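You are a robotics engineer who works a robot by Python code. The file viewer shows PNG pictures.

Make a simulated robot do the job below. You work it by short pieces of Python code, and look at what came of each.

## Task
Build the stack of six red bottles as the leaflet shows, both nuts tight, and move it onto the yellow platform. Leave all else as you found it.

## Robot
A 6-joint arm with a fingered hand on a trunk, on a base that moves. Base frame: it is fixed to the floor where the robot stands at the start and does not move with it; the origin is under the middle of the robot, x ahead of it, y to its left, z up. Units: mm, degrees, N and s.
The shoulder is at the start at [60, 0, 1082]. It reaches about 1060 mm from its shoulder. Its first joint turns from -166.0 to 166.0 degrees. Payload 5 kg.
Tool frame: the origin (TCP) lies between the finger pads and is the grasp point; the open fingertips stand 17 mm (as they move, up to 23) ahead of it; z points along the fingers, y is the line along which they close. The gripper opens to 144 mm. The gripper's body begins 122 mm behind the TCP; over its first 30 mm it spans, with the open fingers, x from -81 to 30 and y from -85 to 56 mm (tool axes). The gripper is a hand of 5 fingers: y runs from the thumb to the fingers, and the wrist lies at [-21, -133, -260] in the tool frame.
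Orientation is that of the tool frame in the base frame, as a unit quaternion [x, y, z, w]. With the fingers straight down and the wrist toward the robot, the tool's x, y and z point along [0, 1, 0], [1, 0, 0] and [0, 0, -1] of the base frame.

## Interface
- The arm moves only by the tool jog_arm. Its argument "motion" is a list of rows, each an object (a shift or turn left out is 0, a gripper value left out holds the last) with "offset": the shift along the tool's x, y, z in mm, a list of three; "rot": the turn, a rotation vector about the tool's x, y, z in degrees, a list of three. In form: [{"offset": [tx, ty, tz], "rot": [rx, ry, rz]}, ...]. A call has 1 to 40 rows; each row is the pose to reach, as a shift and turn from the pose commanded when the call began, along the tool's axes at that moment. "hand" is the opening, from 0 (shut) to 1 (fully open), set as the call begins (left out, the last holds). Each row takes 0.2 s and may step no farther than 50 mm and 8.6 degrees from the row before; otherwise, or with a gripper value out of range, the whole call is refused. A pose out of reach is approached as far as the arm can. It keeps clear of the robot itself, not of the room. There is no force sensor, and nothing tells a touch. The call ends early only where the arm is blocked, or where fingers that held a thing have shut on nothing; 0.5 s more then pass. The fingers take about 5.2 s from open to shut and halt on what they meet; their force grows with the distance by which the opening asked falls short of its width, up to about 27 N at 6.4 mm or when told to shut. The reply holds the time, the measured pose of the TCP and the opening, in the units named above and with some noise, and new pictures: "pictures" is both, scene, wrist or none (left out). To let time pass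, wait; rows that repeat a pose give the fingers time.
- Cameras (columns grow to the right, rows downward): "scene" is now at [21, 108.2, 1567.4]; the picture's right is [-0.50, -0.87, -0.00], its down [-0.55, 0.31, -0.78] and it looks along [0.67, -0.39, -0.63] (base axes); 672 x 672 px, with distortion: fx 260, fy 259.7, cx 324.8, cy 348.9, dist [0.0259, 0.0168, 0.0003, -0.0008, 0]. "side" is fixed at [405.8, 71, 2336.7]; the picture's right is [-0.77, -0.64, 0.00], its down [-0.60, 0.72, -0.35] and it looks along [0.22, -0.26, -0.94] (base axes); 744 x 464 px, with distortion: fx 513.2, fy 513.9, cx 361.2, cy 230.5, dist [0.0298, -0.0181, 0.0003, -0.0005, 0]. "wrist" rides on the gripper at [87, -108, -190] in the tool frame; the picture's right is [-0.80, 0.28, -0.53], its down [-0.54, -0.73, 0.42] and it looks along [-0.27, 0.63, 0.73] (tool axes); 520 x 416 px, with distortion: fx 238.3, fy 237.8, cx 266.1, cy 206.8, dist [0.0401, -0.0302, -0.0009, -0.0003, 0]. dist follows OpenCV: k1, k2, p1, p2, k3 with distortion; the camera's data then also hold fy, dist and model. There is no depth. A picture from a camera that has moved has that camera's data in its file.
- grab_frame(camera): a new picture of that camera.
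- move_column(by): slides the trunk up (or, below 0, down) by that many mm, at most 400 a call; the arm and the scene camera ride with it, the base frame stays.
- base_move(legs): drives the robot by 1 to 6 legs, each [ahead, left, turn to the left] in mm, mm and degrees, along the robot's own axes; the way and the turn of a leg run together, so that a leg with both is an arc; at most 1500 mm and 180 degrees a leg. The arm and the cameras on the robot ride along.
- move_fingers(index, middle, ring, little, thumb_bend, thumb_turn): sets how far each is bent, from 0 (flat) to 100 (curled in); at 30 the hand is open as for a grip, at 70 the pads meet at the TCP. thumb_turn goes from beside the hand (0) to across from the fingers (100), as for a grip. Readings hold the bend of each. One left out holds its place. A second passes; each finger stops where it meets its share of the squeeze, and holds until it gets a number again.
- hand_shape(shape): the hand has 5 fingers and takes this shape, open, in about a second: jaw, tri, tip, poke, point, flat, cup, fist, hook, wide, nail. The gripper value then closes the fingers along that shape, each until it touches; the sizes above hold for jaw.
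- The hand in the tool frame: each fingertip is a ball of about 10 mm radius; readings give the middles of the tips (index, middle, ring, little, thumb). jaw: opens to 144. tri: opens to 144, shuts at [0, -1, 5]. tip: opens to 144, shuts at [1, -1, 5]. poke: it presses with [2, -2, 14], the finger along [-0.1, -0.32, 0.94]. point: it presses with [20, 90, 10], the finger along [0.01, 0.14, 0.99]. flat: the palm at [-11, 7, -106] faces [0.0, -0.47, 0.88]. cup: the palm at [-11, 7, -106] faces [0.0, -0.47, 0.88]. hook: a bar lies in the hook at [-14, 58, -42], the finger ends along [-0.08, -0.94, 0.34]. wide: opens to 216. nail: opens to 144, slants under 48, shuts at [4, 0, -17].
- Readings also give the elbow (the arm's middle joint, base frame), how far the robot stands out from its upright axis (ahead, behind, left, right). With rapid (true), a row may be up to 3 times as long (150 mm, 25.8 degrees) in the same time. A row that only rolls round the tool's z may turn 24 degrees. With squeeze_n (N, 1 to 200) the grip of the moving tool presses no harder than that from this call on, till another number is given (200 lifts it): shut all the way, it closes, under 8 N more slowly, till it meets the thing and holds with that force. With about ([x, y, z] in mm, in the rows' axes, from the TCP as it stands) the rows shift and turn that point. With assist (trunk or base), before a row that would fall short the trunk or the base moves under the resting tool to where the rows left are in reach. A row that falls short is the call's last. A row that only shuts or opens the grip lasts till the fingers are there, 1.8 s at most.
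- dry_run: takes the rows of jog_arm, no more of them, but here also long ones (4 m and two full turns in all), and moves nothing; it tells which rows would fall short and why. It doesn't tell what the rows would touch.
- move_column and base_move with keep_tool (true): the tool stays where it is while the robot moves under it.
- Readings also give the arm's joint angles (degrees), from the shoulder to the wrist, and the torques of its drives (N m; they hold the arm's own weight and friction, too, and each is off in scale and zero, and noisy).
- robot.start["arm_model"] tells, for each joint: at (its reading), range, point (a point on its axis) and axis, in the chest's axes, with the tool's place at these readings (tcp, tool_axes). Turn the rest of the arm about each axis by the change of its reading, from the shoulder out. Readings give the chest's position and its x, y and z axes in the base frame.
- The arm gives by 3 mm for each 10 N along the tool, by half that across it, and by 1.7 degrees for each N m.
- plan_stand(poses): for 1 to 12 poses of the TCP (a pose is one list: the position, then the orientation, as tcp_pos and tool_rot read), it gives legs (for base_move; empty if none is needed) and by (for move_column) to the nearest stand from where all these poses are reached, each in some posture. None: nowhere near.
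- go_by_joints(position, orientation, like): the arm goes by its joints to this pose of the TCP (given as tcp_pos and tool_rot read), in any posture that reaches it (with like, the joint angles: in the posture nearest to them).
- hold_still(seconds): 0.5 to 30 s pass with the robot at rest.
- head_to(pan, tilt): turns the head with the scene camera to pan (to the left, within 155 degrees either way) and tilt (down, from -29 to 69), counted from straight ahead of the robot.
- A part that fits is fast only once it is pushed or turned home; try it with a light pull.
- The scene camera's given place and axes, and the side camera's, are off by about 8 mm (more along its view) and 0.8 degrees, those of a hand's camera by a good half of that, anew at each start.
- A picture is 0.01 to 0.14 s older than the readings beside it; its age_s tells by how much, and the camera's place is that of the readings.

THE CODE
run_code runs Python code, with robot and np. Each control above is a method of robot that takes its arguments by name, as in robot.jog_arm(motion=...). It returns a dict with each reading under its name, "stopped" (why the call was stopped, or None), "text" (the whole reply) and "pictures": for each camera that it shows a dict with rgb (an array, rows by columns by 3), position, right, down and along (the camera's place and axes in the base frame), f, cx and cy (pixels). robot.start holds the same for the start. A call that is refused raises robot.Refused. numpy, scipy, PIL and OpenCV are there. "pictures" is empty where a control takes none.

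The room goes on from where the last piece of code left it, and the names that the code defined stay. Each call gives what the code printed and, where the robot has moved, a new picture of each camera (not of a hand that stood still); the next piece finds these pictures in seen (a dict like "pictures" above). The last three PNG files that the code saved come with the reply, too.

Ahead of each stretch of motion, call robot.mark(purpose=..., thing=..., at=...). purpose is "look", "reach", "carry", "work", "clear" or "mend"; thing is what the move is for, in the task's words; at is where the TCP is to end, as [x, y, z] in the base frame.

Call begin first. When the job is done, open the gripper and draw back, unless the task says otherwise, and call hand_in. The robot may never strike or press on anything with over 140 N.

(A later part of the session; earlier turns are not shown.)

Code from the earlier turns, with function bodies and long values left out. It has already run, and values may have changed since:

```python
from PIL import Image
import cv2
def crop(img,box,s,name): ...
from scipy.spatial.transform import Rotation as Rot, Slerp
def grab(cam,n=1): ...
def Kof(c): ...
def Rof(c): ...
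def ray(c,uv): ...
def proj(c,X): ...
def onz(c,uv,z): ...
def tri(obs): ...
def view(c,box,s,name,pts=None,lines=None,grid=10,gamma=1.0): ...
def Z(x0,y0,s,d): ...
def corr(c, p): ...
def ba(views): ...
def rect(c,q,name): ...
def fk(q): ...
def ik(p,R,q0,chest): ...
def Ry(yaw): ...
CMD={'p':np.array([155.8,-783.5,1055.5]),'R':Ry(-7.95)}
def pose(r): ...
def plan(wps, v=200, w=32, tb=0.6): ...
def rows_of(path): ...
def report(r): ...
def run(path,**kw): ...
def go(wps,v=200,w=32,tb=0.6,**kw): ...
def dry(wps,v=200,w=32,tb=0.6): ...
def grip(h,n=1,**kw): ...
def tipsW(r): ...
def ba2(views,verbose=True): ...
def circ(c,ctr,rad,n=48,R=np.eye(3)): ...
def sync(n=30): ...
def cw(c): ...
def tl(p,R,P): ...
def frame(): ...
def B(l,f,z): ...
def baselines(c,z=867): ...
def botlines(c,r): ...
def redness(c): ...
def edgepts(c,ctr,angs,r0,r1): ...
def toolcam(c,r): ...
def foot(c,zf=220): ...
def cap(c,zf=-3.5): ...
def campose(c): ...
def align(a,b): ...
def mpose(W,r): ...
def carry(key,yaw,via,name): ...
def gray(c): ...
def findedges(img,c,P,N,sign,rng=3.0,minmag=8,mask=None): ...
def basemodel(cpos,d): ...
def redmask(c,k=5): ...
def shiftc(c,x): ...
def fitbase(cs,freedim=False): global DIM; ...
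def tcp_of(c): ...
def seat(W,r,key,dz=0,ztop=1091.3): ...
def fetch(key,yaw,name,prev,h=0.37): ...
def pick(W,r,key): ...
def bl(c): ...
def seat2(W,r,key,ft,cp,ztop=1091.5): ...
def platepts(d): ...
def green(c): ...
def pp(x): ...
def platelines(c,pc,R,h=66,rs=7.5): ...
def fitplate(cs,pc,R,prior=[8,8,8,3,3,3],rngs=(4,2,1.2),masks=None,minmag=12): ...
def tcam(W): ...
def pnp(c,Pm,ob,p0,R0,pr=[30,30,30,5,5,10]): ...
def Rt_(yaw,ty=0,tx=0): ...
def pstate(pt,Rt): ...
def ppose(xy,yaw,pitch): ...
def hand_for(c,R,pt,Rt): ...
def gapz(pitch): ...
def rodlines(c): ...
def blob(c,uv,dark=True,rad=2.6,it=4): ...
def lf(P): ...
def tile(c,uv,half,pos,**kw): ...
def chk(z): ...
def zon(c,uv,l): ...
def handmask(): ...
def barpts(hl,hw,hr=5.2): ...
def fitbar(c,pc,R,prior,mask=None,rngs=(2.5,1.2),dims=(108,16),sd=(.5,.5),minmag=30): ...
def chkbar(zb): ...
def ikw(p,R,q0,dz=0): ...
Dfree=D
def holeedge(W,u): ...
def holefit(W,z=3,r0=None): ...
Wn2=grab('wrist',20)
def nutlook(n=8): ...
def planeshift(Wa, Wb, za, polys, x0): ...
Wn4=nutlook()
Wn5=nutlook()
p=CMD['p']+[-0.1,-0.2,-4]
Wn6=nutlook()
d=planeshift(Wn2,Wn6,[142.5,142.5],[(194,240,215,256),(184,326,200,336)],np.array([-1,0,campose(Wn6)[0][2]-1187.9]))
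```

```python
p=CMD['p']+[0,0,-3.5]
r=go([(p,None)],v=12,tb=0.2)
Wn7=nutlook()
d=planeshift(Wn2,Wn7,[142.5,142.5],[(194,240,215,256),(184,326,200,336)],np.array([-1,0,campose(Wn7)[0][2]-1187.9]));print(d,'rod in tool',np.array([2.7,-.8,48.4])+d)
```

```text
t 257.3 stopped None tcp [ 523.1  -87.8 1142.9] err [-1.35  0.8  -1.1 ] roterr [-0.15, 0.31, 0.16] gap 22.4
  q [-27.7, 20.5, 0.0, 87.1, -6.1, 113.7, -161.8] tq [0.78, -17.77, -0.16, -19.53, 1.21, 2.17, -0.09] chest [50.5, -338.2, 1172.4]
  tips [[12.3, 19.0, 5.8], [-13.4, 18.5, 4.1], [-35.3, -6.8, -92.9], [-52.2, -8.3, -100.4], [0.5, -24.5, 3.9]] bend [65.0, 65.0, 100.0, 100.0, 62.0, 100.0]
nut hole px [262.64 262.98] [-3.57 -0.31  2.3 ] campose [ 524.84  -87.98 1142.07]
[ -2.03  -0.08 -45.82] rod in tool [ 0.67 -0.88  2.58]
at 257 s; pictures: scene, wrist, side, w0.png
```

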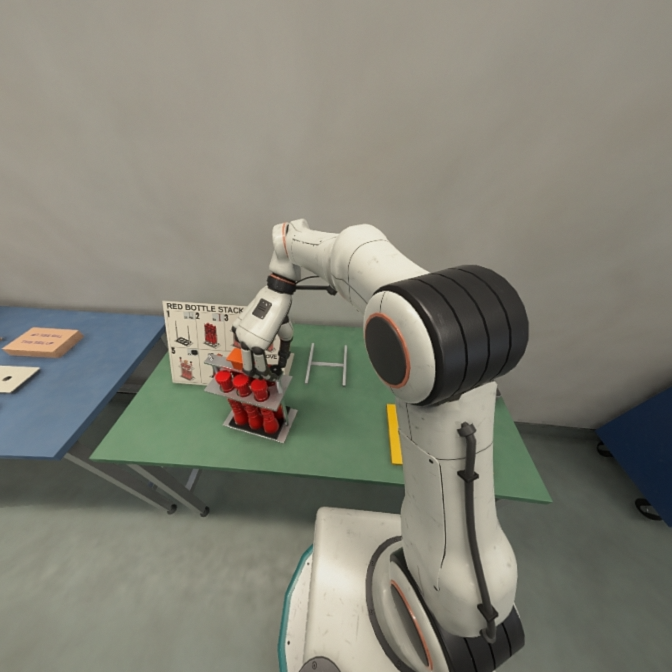

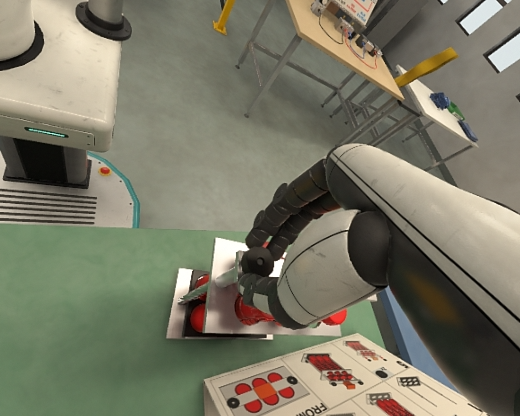

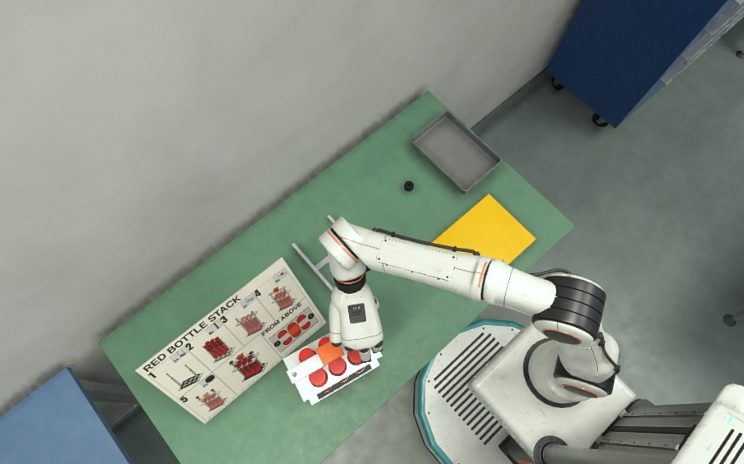

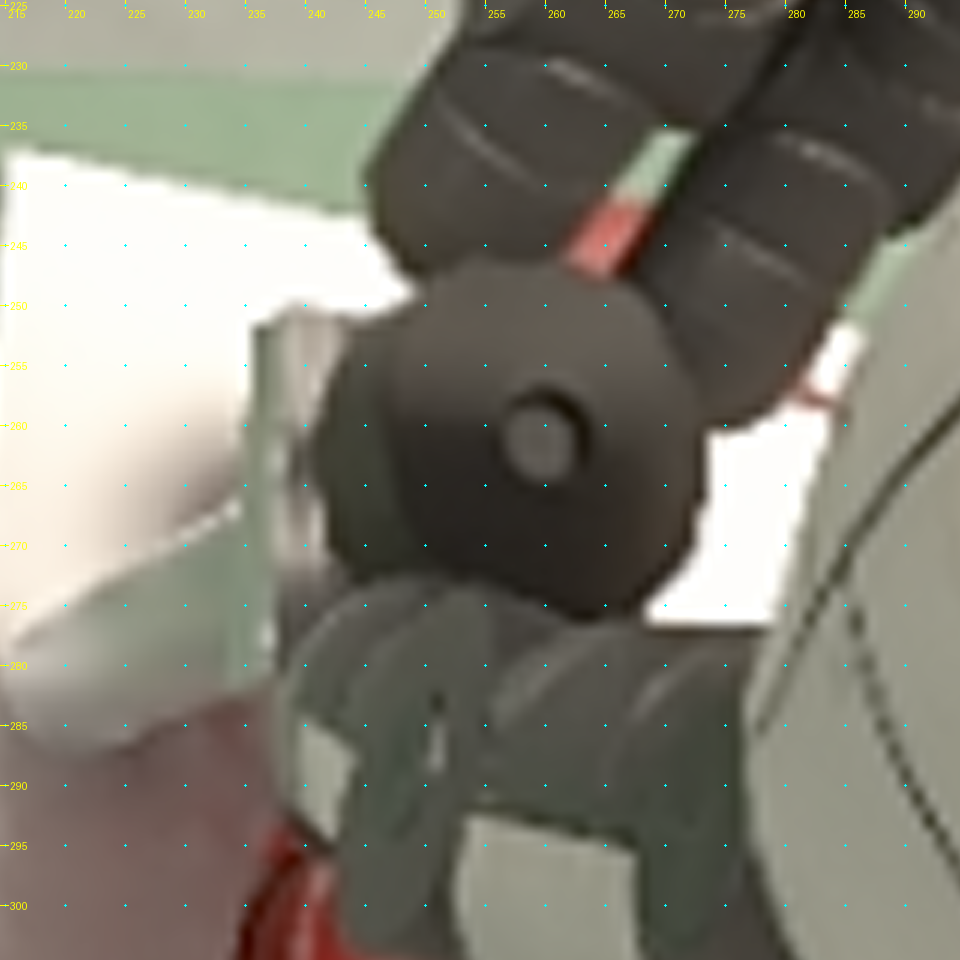

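```python
p=CMD['p']+[0,0.4,-3.5]
r=go([(p,None)],v=12,tb=0.2)
Wn8=nutlook()
d=planeshift(Wn2,Wn8,[142.5,142.5],[(194,240,215,256),(184,326,200,336)],np.array([-1,0,campose(Wn8)[0][2]-1187.9]));print(d,'rod in tool',np.array([2.7,-.8,48.4])+d)
```

```text
t 258.4 stopped None tcp [ 523.4  -87.5 1141.9] err [-1.05  0.7   1.4 ] roterr [-0.2, 0.16, 0.05] gap 21.7
  q [-27.8, 20.5, 0.0, 87.1, -5.9, 113.3, -161.5] tq [-0.37, -15.68, -0.31, -16.79, 1.12, 1.37, -0.2] chest [50.2, -338.7, 1172.4]
  tips [[12.5, 18.2, 6.1], [-12.2, 19.4, 5.3], [-35.3, -6.8, -92.9], [-52.2, -8.3, -100.4], [0.5, -24.5, 3.9]] bend [65.0, 65.0, 100.0, 100.0, 63.0, 100.0]
nut hole px [262.24 263.08] [-3.19 -0.63  2.3 ] campose [ 523.93  -87.24 1141.8 ]
[ -1.55  -0.06 -46.14] rod in tool [ 1.15 -0.86  2.26]
at 258 s; pictures: scene, wrist, side, w0.png
```

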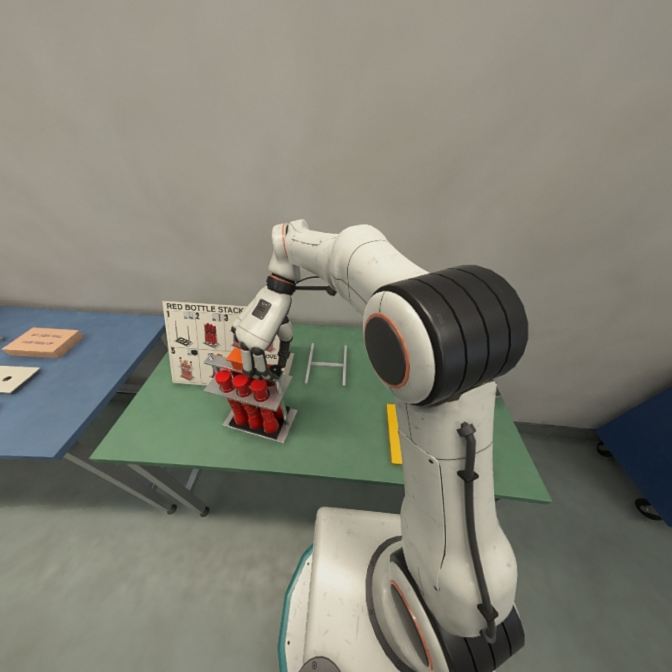

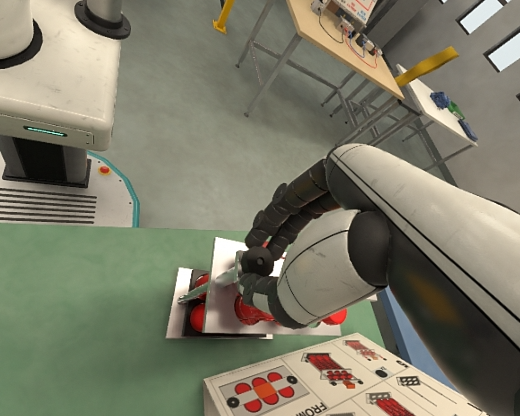

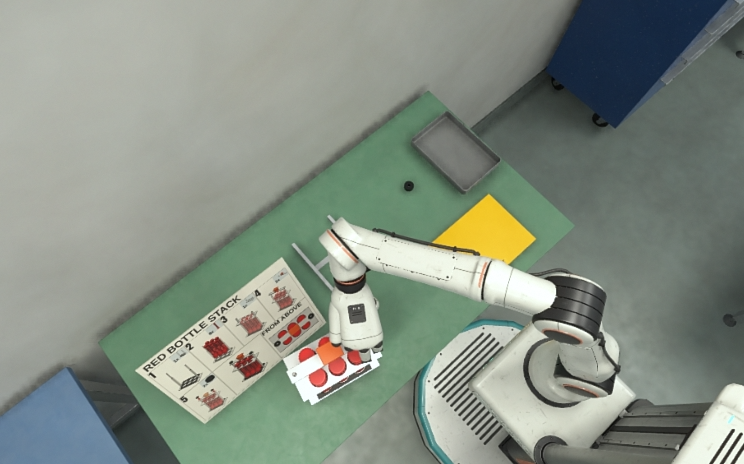

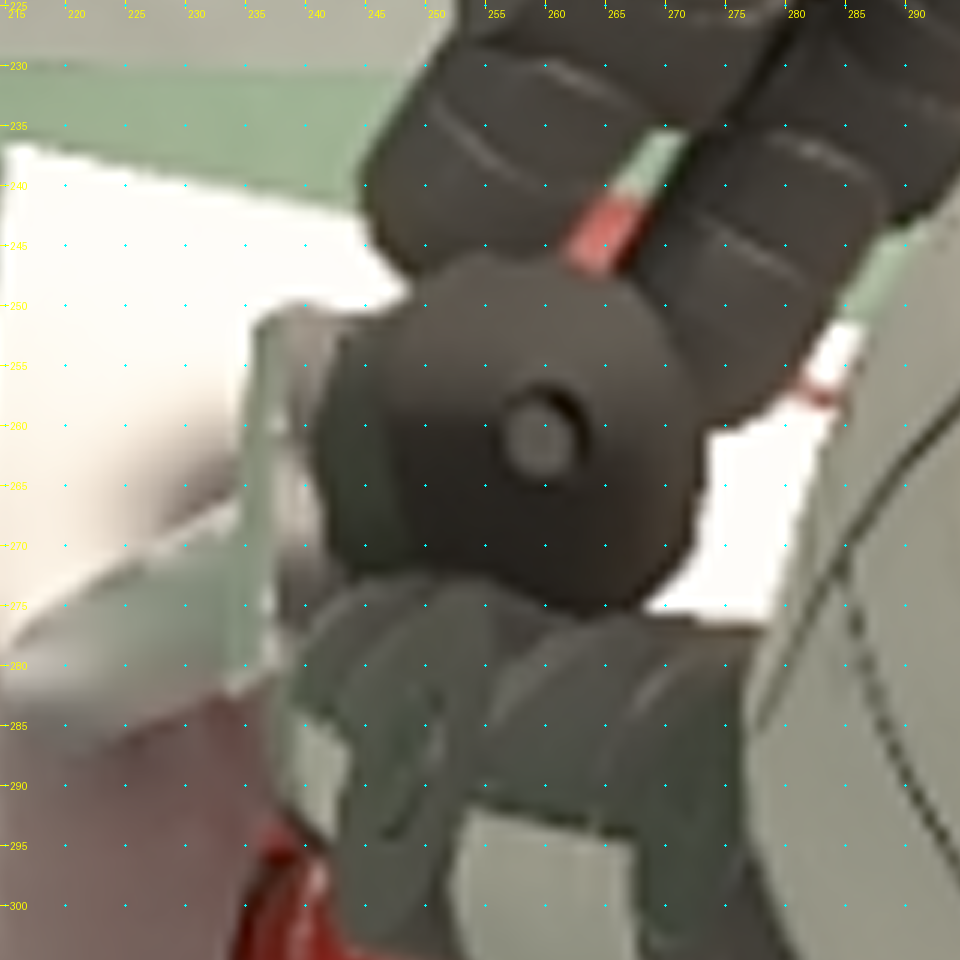

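```python
def yawof(R): return np.degrees(np.arctan2(R[1,1],R[0,1]))
def turn(a,dz=0,step=14,dxy=(0,0),pre=0,**kw):
    # a>0: clockwise from above; eased roll about the tool's z
    n=max(2,int(np.ceil(abs(a)/step))+1);w=np.ones(n);w[0]=w[-1]=.5;s=np.cumsum(w)/w.sum()
    p,R=CMD['p'].copy(),CMD['R'].copy()
    return run([(p,R)]*pre+[(p+k*np.array([*dxy,dz]),R@Rot.from_euler('z',a*k,degrees=True).as_matrix()) for k in s],**kw)
def stackmove(ref=None,name='d.png'):
    D=grab('side',6);a=(ref or Dfree)['rgb'][300:415,275:395];b=D['rgb'][300:415,275:395]
    im=np.hstack([b,np.clip(128+1.5*(b-a),0,255)]);Image.fromarray(cv2.resize(im.astype(np.uint8),None,fx=5,fy=5,interpolation=cv2.INTER_CUBIC)).save(name);return D
robot.mark(purpose='work',thing='first nut',at=[524,-88,1139])
r=turn(90,dz=0,squeeze_n=20,hand=0.0)
Wn9=nutlook();D=stackmove()
```

```text
t 260.4 stopped None tcp [ 524.2  -87.8 1141.6] err [-0.25  0.4   1.1 ] roterr [-0.11, 0.04, -0.13] gap 22.6
  q [-30.7, -9.2, 0.0, 122.4, 16.8, 42.2, -56.1] tq [0.19, -10.22, -0.38, -20.52, 0.47, -1.41, -0.16] chest [50.1, -339.1, 1172.0]
  tips [[11.5, 17.6, 5.0], [-12.6, 18.5, 4.4], [-35.3, -6.8, -92.9], [-52.2, -8.3, -100.4], [-1.4, -24.1, 4.0]] bend [66.0, 65.0, 100.0, 100.0, 63.0, 100.0]
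nut hole px [263.48 257.8 ] [-2.57  5.09  2.3 ] campose [ 522.55  -88.37 1140.01]
at 260 s; pictures: scene, wrist, side, w0.png, d.png
```

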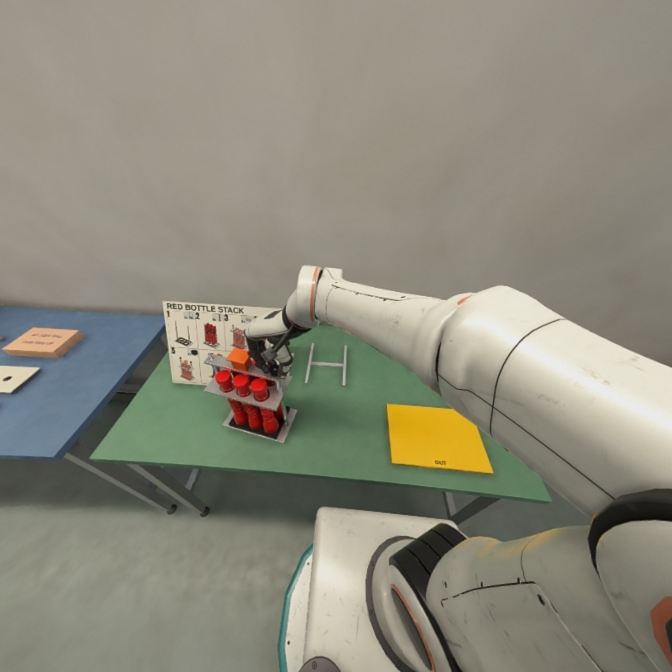

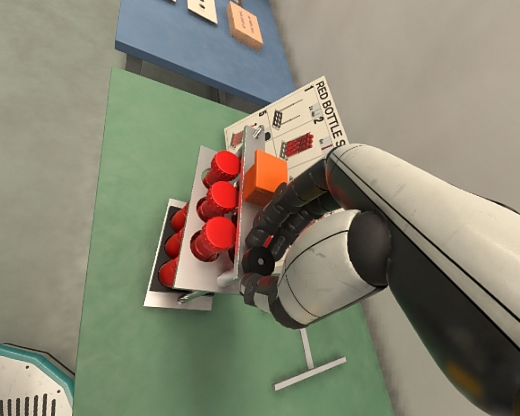

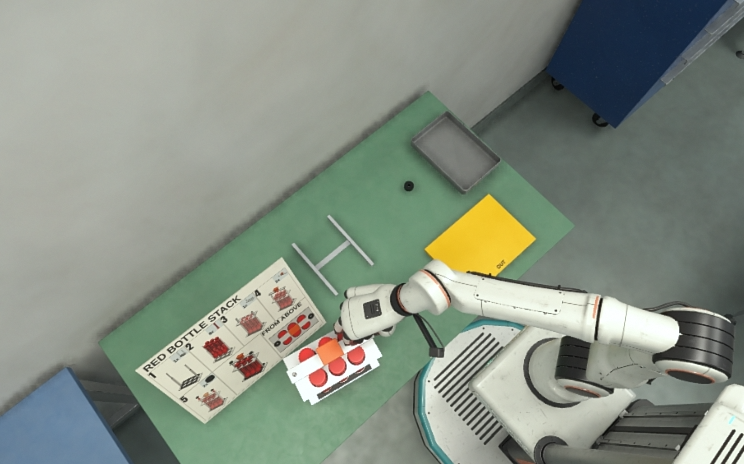

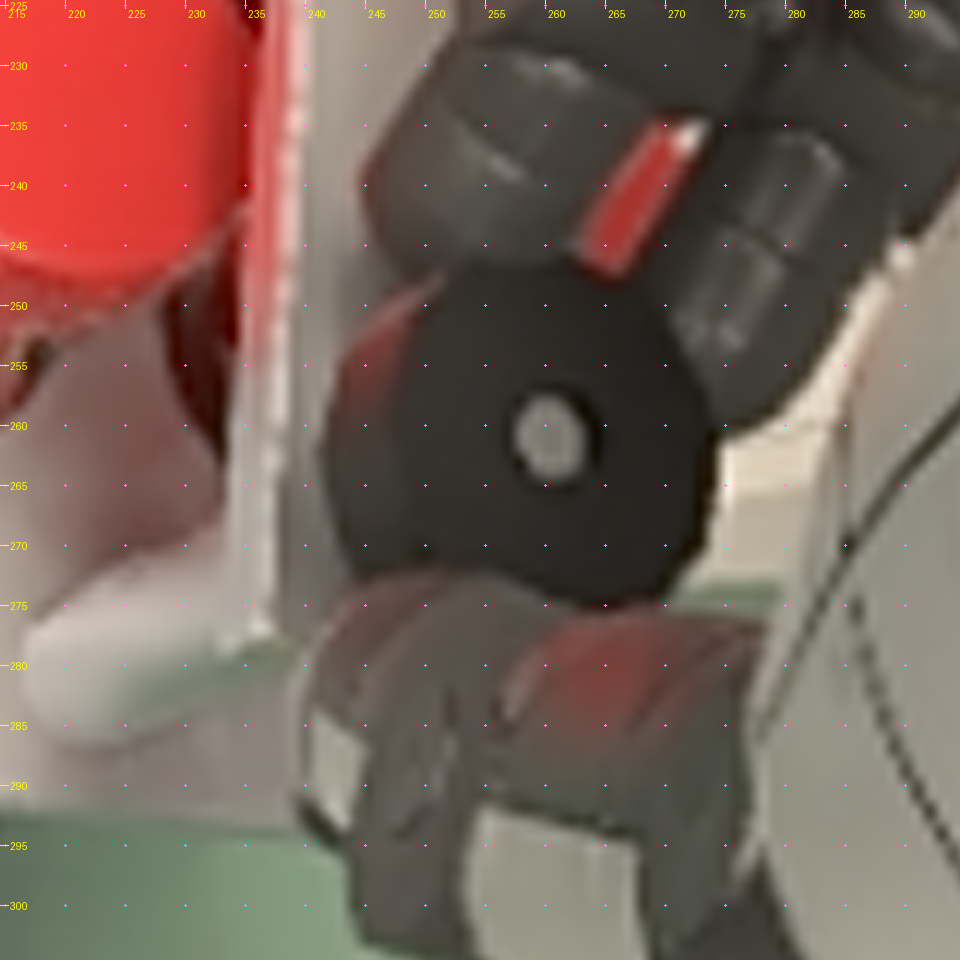

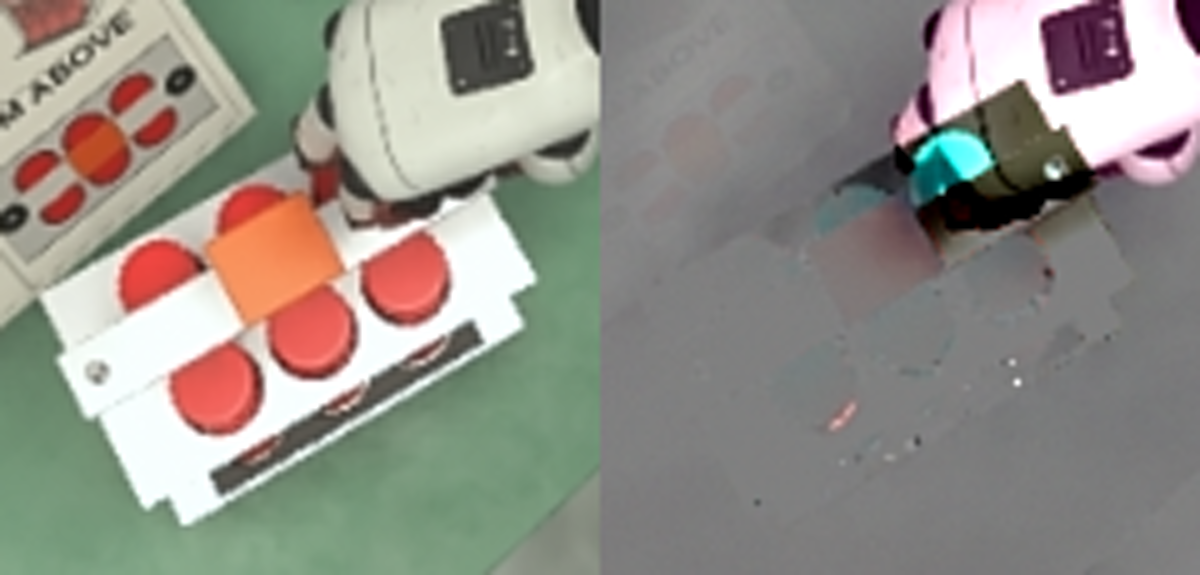

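```python
r=turn(110,dz=-0.5)
Wn10=nutlook();D=stackmove()
```

```text
t 262.7 stopped None tcp [ 524.3  -87.3 1140.4] err [-0.15  0.9   0.4 ] roterr [0.17, -0.19, 0.02] gap 22.6
  q [-55.8, 8.9, 0.0, 102.6, -66.0, 99.6, 86.4] tq [0.24, -14.07, -0.26, -17.58, -1.84, -0.2, -0.13] chest [50.5, -338.7, 1172.0]
  tips [[11.5, 17.6, 5.0], [-11.5, 19.3, 4.9], [-35.3, -6.8, -92.9], [-52.2, -8.3, -100.4], [0.0, -23.1, 4.3]] bend [66.0, 65.0, 100.0, 100.0, 63.0, 100.0]
nut hole px [261.35 258.77] [-0.74  2.91  2.3 ] campose [ 524.4   -87.72 1140.13]
at 263 s; pictures: scene, wrist, side, w0.png, d.png
```

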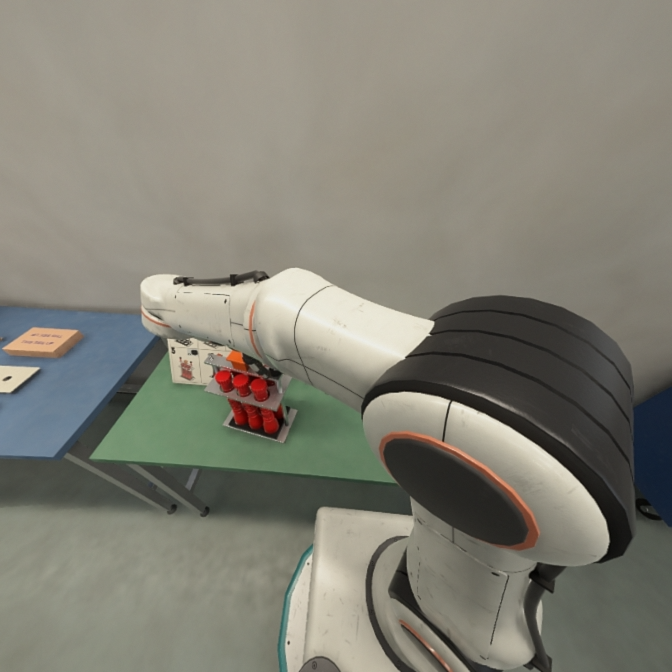

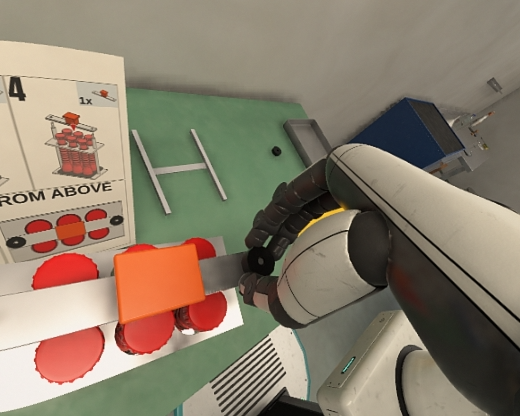

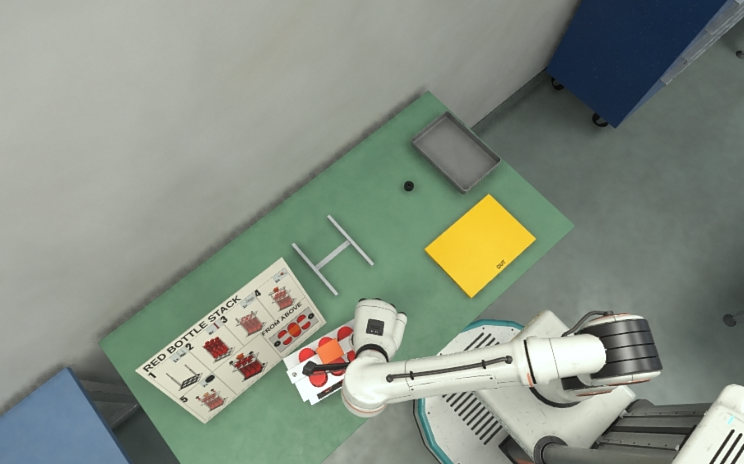

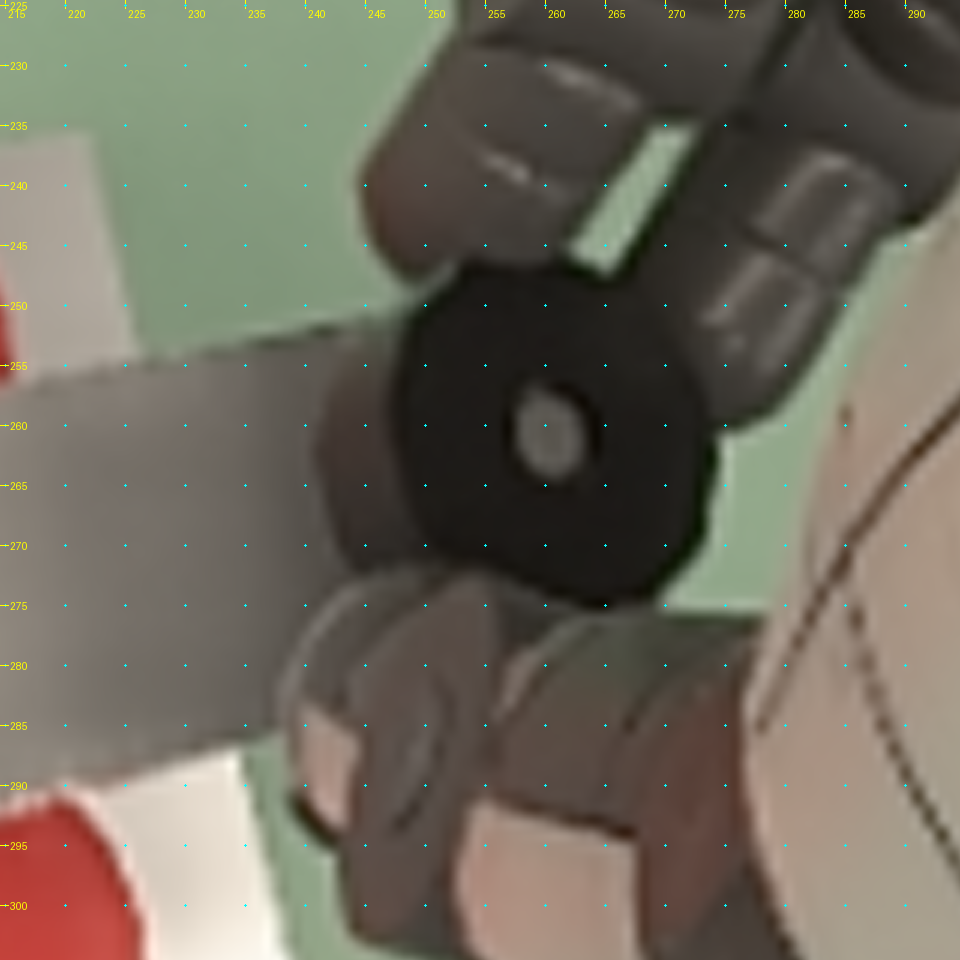

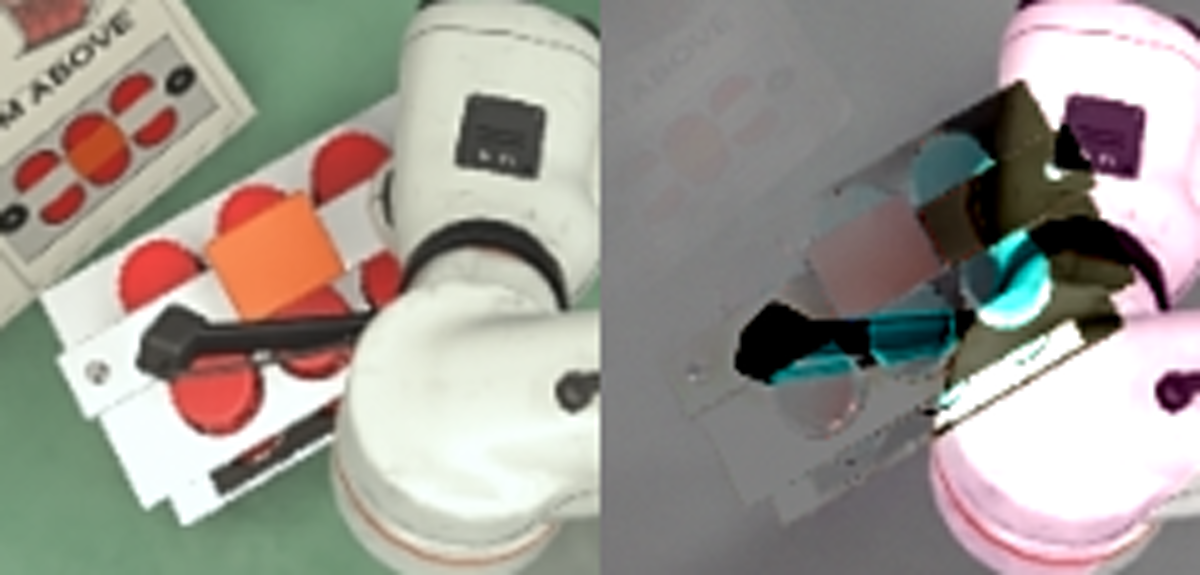

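```python
def rodtop(W):
    u=blob(W,(260.3,260.8),False,4.2);return u
for w in (Wn7,Wn8,Wn9,Wn10): print(rodtop(w))
rows=[{'rot':[0,0,a]} for a in range(10,131,10)]
t=robot.dry_run(motion=rows)['text'];print(t)
```

```text
[259.49 261.47]
[259.46 261.2 ]
[260.2  261.05]
[260.23 260.86]
every row is in reach
fingertips at the last pose, as now bent (base frame): [[504.0, -96.0, 1133.0], [507.0, -72.0, 1133.0], [536.0, -54.0, 1231.0], [540.0, -37.0, 1238.0], [547.0, -91.0, 1134.0]]
at 263 s; pictures: scene, wrist, side
```

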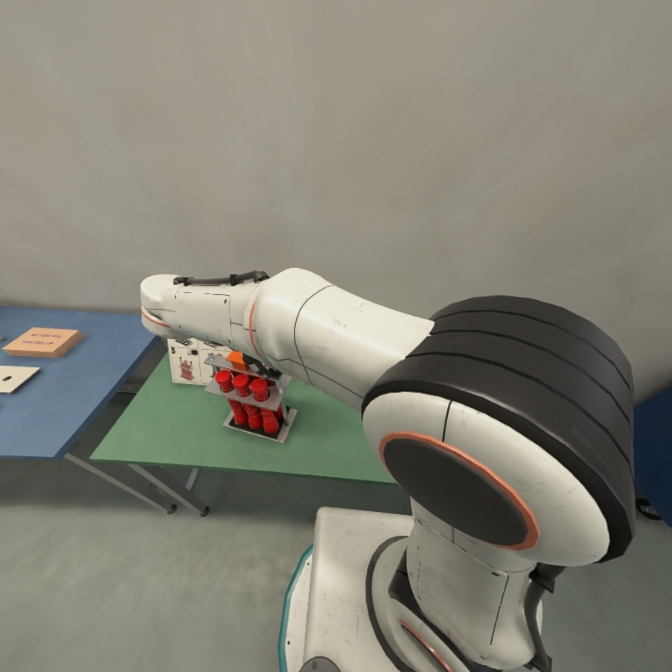

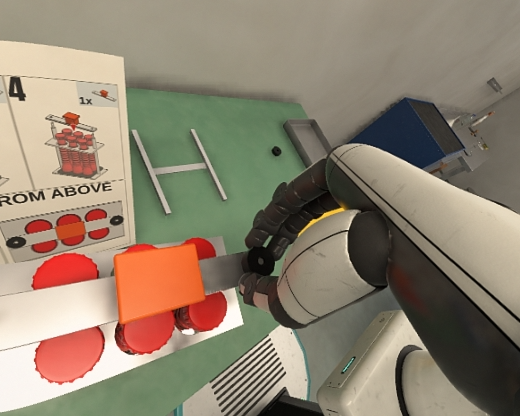

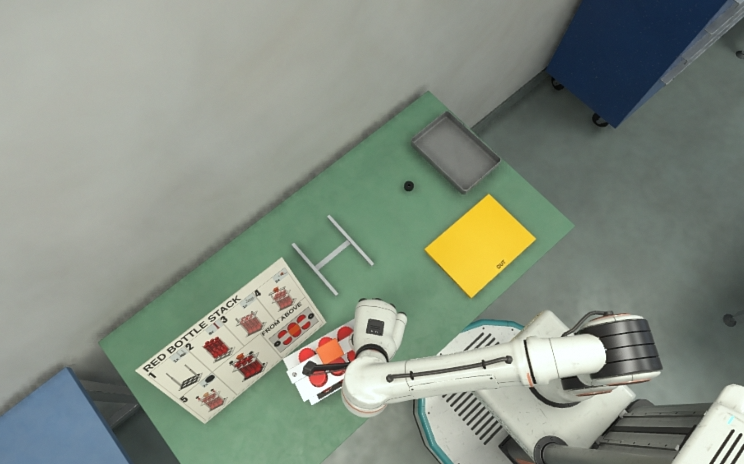

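```python
r=turn(55,dz=-0.4,squeeze_n=14,hand=0.0)
Wn11=nutlook();print(rodtop(Wn11));D=stackmove()
```

```text
t 264.1 stopped None tcp [ 524.6  -89.8 1139.3] err [ 0.15 -1.6  -0.3 ] roterr [-0.1, -0.45, 0.04] gap 22.5
  q [-48.8, 25.6, 0.0, 80.0, -68.0, 138.2, 103.0] tq [-0.26, -16.17, -0.36, -15.71, -0.68, 0.35, -0.16] chest [50.4, -338.8, 1172.1]
  tips [[11.5, 17.6, 5.0], [-11.5, 19.3, 4.9], [-35.3, -6.8, -92.9], [-52.2, -8.3, -100.4], [0.0, -24.7, 4.0]] bend [66.0, 65.0, 100.0, 100.0, 63.0, 100.0]
nut hole px [260.91 260.96] [-1.08  0.59  2.3 ] campose [ 523.21  -87.43 1139.52]
[260.05 260.64]
at 264 s; pictures: scene, wrist, side, w0.png, d.png
```

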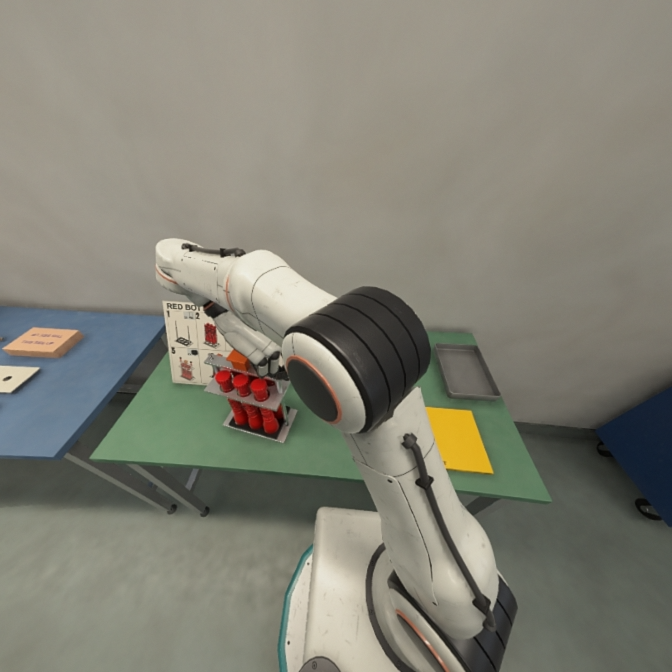

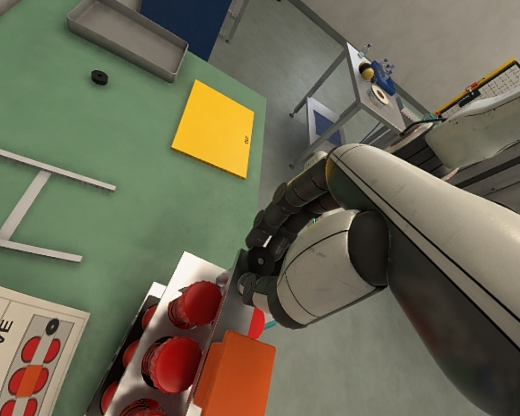

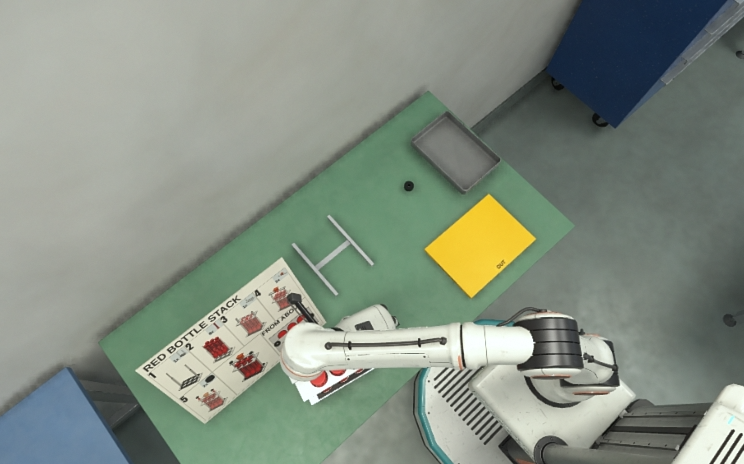

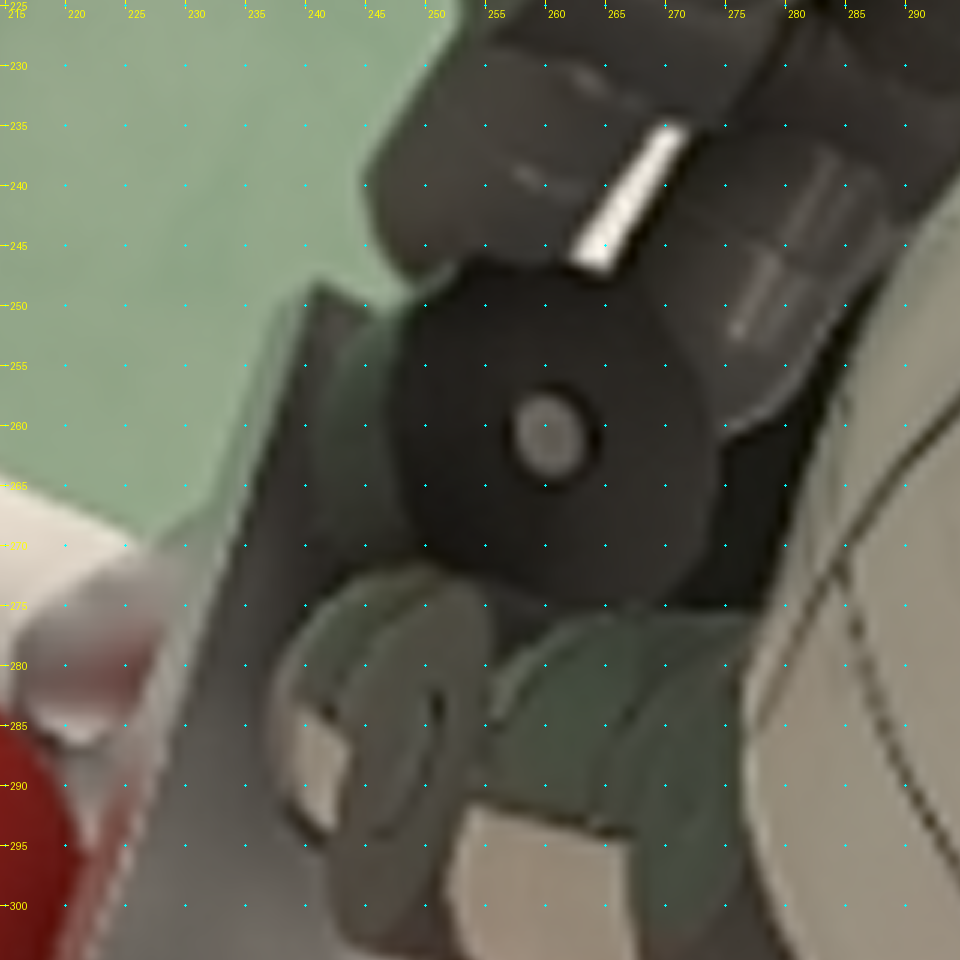

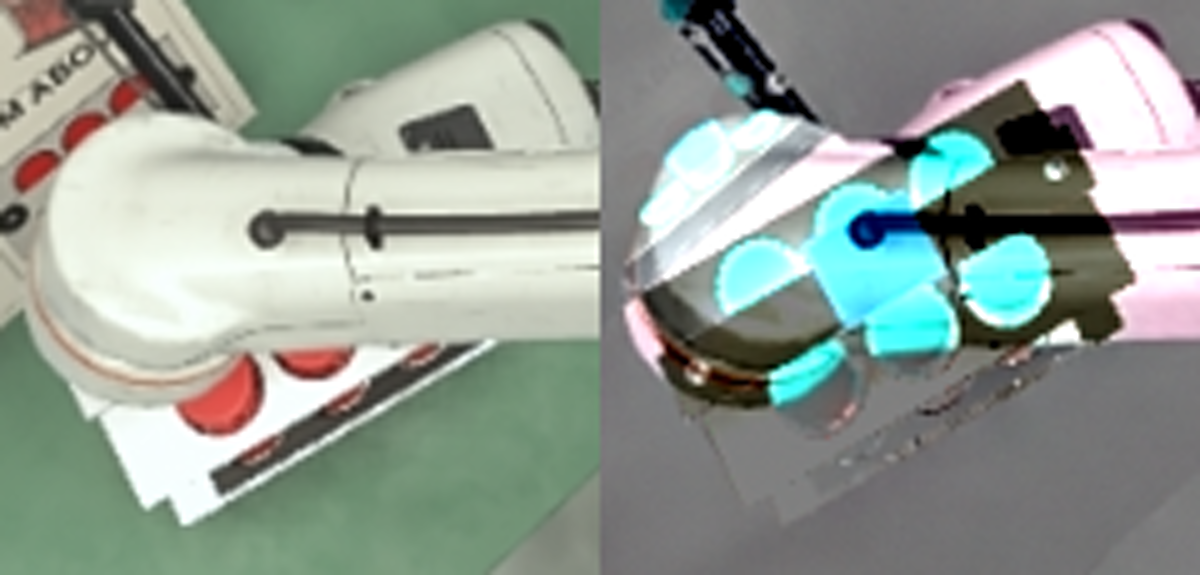

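```python
r=turn(70,dz=-0.6)
Wn12=nutlook();print(rodtop(Wn12));D=stackmove()
```

```text
t 265.9 stopped None tcp [ 523.6  -87.2 1140.2] err [-0.85  1.    1.2 ] roterr [-0.41, -0.06, -0.27] gap 22.1
  q [-34.2, 28.7, 0.0, 75.5, -33.2, 137.6, 160.1] tq [0.11, -17.22, -0.28, -16.2, 0.76, 1.06, -0.28] chest [50.6, -339.0, 1172.0]
  tips [[11.5, 17.6, 5.0], [-11.5, 19.3, 4.9], [-35.3, -6.8, -92.9], [-52.2, -8.3, -100.4], [-0.5, -24.2, 4.4]] bend [66.0, 65.0, 100.0, 100.0, 63.0, 100.0]
nut hole px [258.24 259.64] [2.08 0.29 2.3 ] campose [ 524.24  -86.43 1139.59]
[260.55 260.44]
at 266 s; pictures: scene, wrist, side, w0.png, d.png
```

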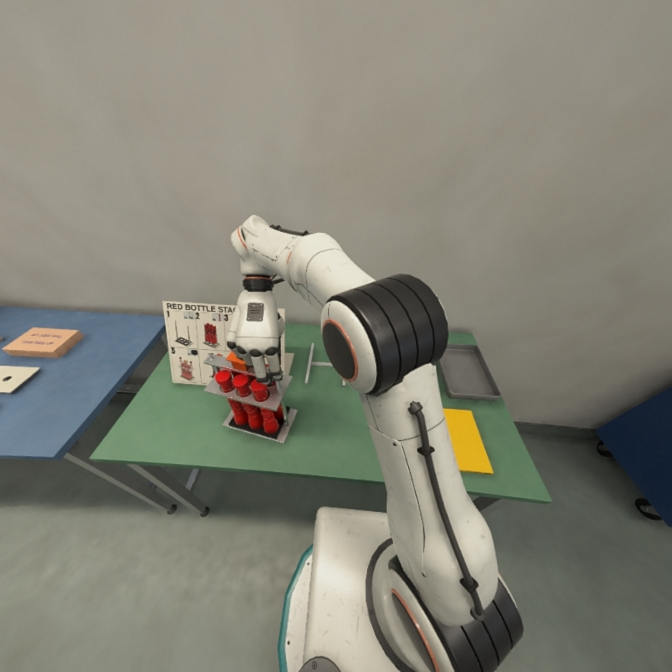

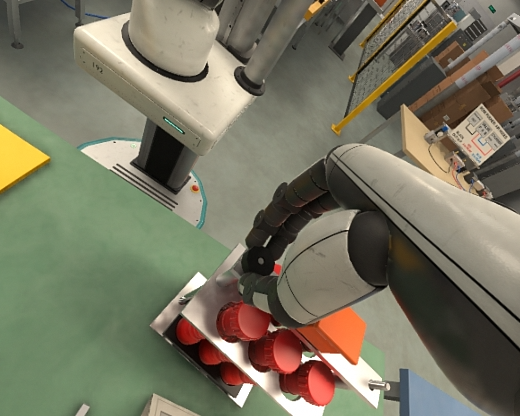

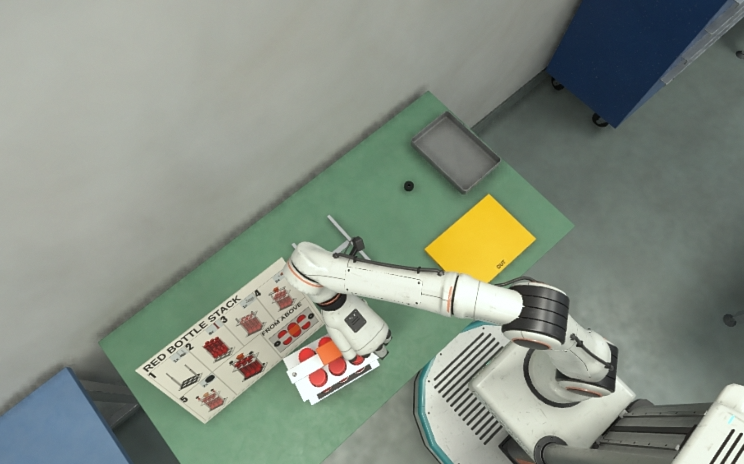

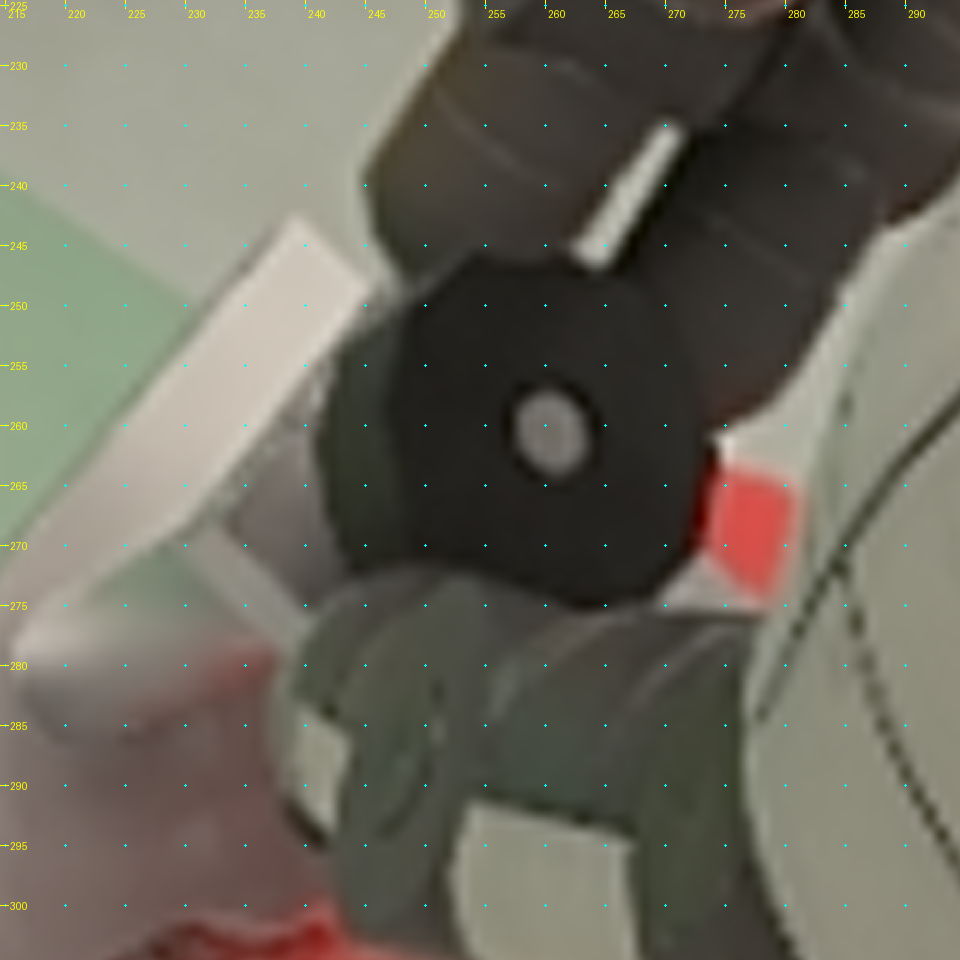

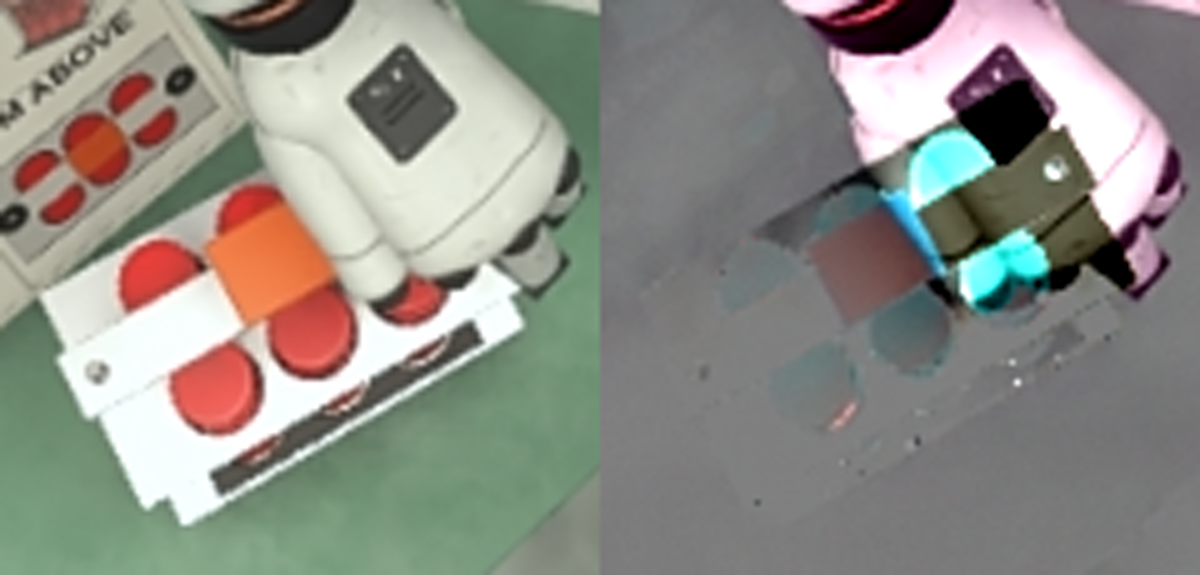

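```python
r=grip(0.28,1)
r=turn(-325,dz=1.2,step=20)
Wn13=nutlook();print(rodtop(Wn13));D=stackmove()
S=grab('scene',12);view(S,(258,350,293,390),22,'s.png',grid=5,gamma=0.8)
```

```text
t 267.4 stopped None tcp [ 524.   -86.5 1137.9] err [-0.45  1.7  -1.1 ] roterr [-0.16, 0.01, -0.27] gap 41.0
  q [-34.1, 28.7, 0.0, 75.9, -32.7, 136.9, 160.1] tq [-0.15, -20.11, -0.18, -17.83, 1.06, 2.56, -0.07] chest [51.3, -338.1, 1172.7]
  tips [[12.1, 30.5, 4.5], [-12.1, 29.6, 5.3], [-34.7, -9.9, -82.0], [-52.2, -11.0, -88.9], [0.9, -31.5, 3.5]] bend [59.0, 59.0, 97.0, 97.0, 59.0, 100.0]
t 272.2 stopped None tcp [ 524.1  -86.9 1138.7] err [-0.35  1.3  -1.5 ] roterr [0.21, 0.1, -0.31] gap 40.2
  q [-27.5, 20.4, 0.0, 87.7, -5.3, 112.7, -161.7] tq [-1.0, -17.47, -0.49, -18.07, 1.76, 3.02, -0.06] chest [51.4, -338.3, 1172.6]
  tips [[12.8, 30.3, 6.0], [-12.3, 30.7, 5.6], [-34.9, -9.4, -78.7], [-51.3, -11.6, -88.1], [0.3, -31.1, 4.7]] bend [59.0, 59.0, 95.0, 96.0, 59.0, 100.0]
nut hole px [248.41 262.4 ] [10.63 -7.64  2.3 ] campose [ 525.86  -87.51 1137.66]
[262.52 268.12]
at 272 s; pictures: scene, wrist, side, w0.png, d.png, s.png
```

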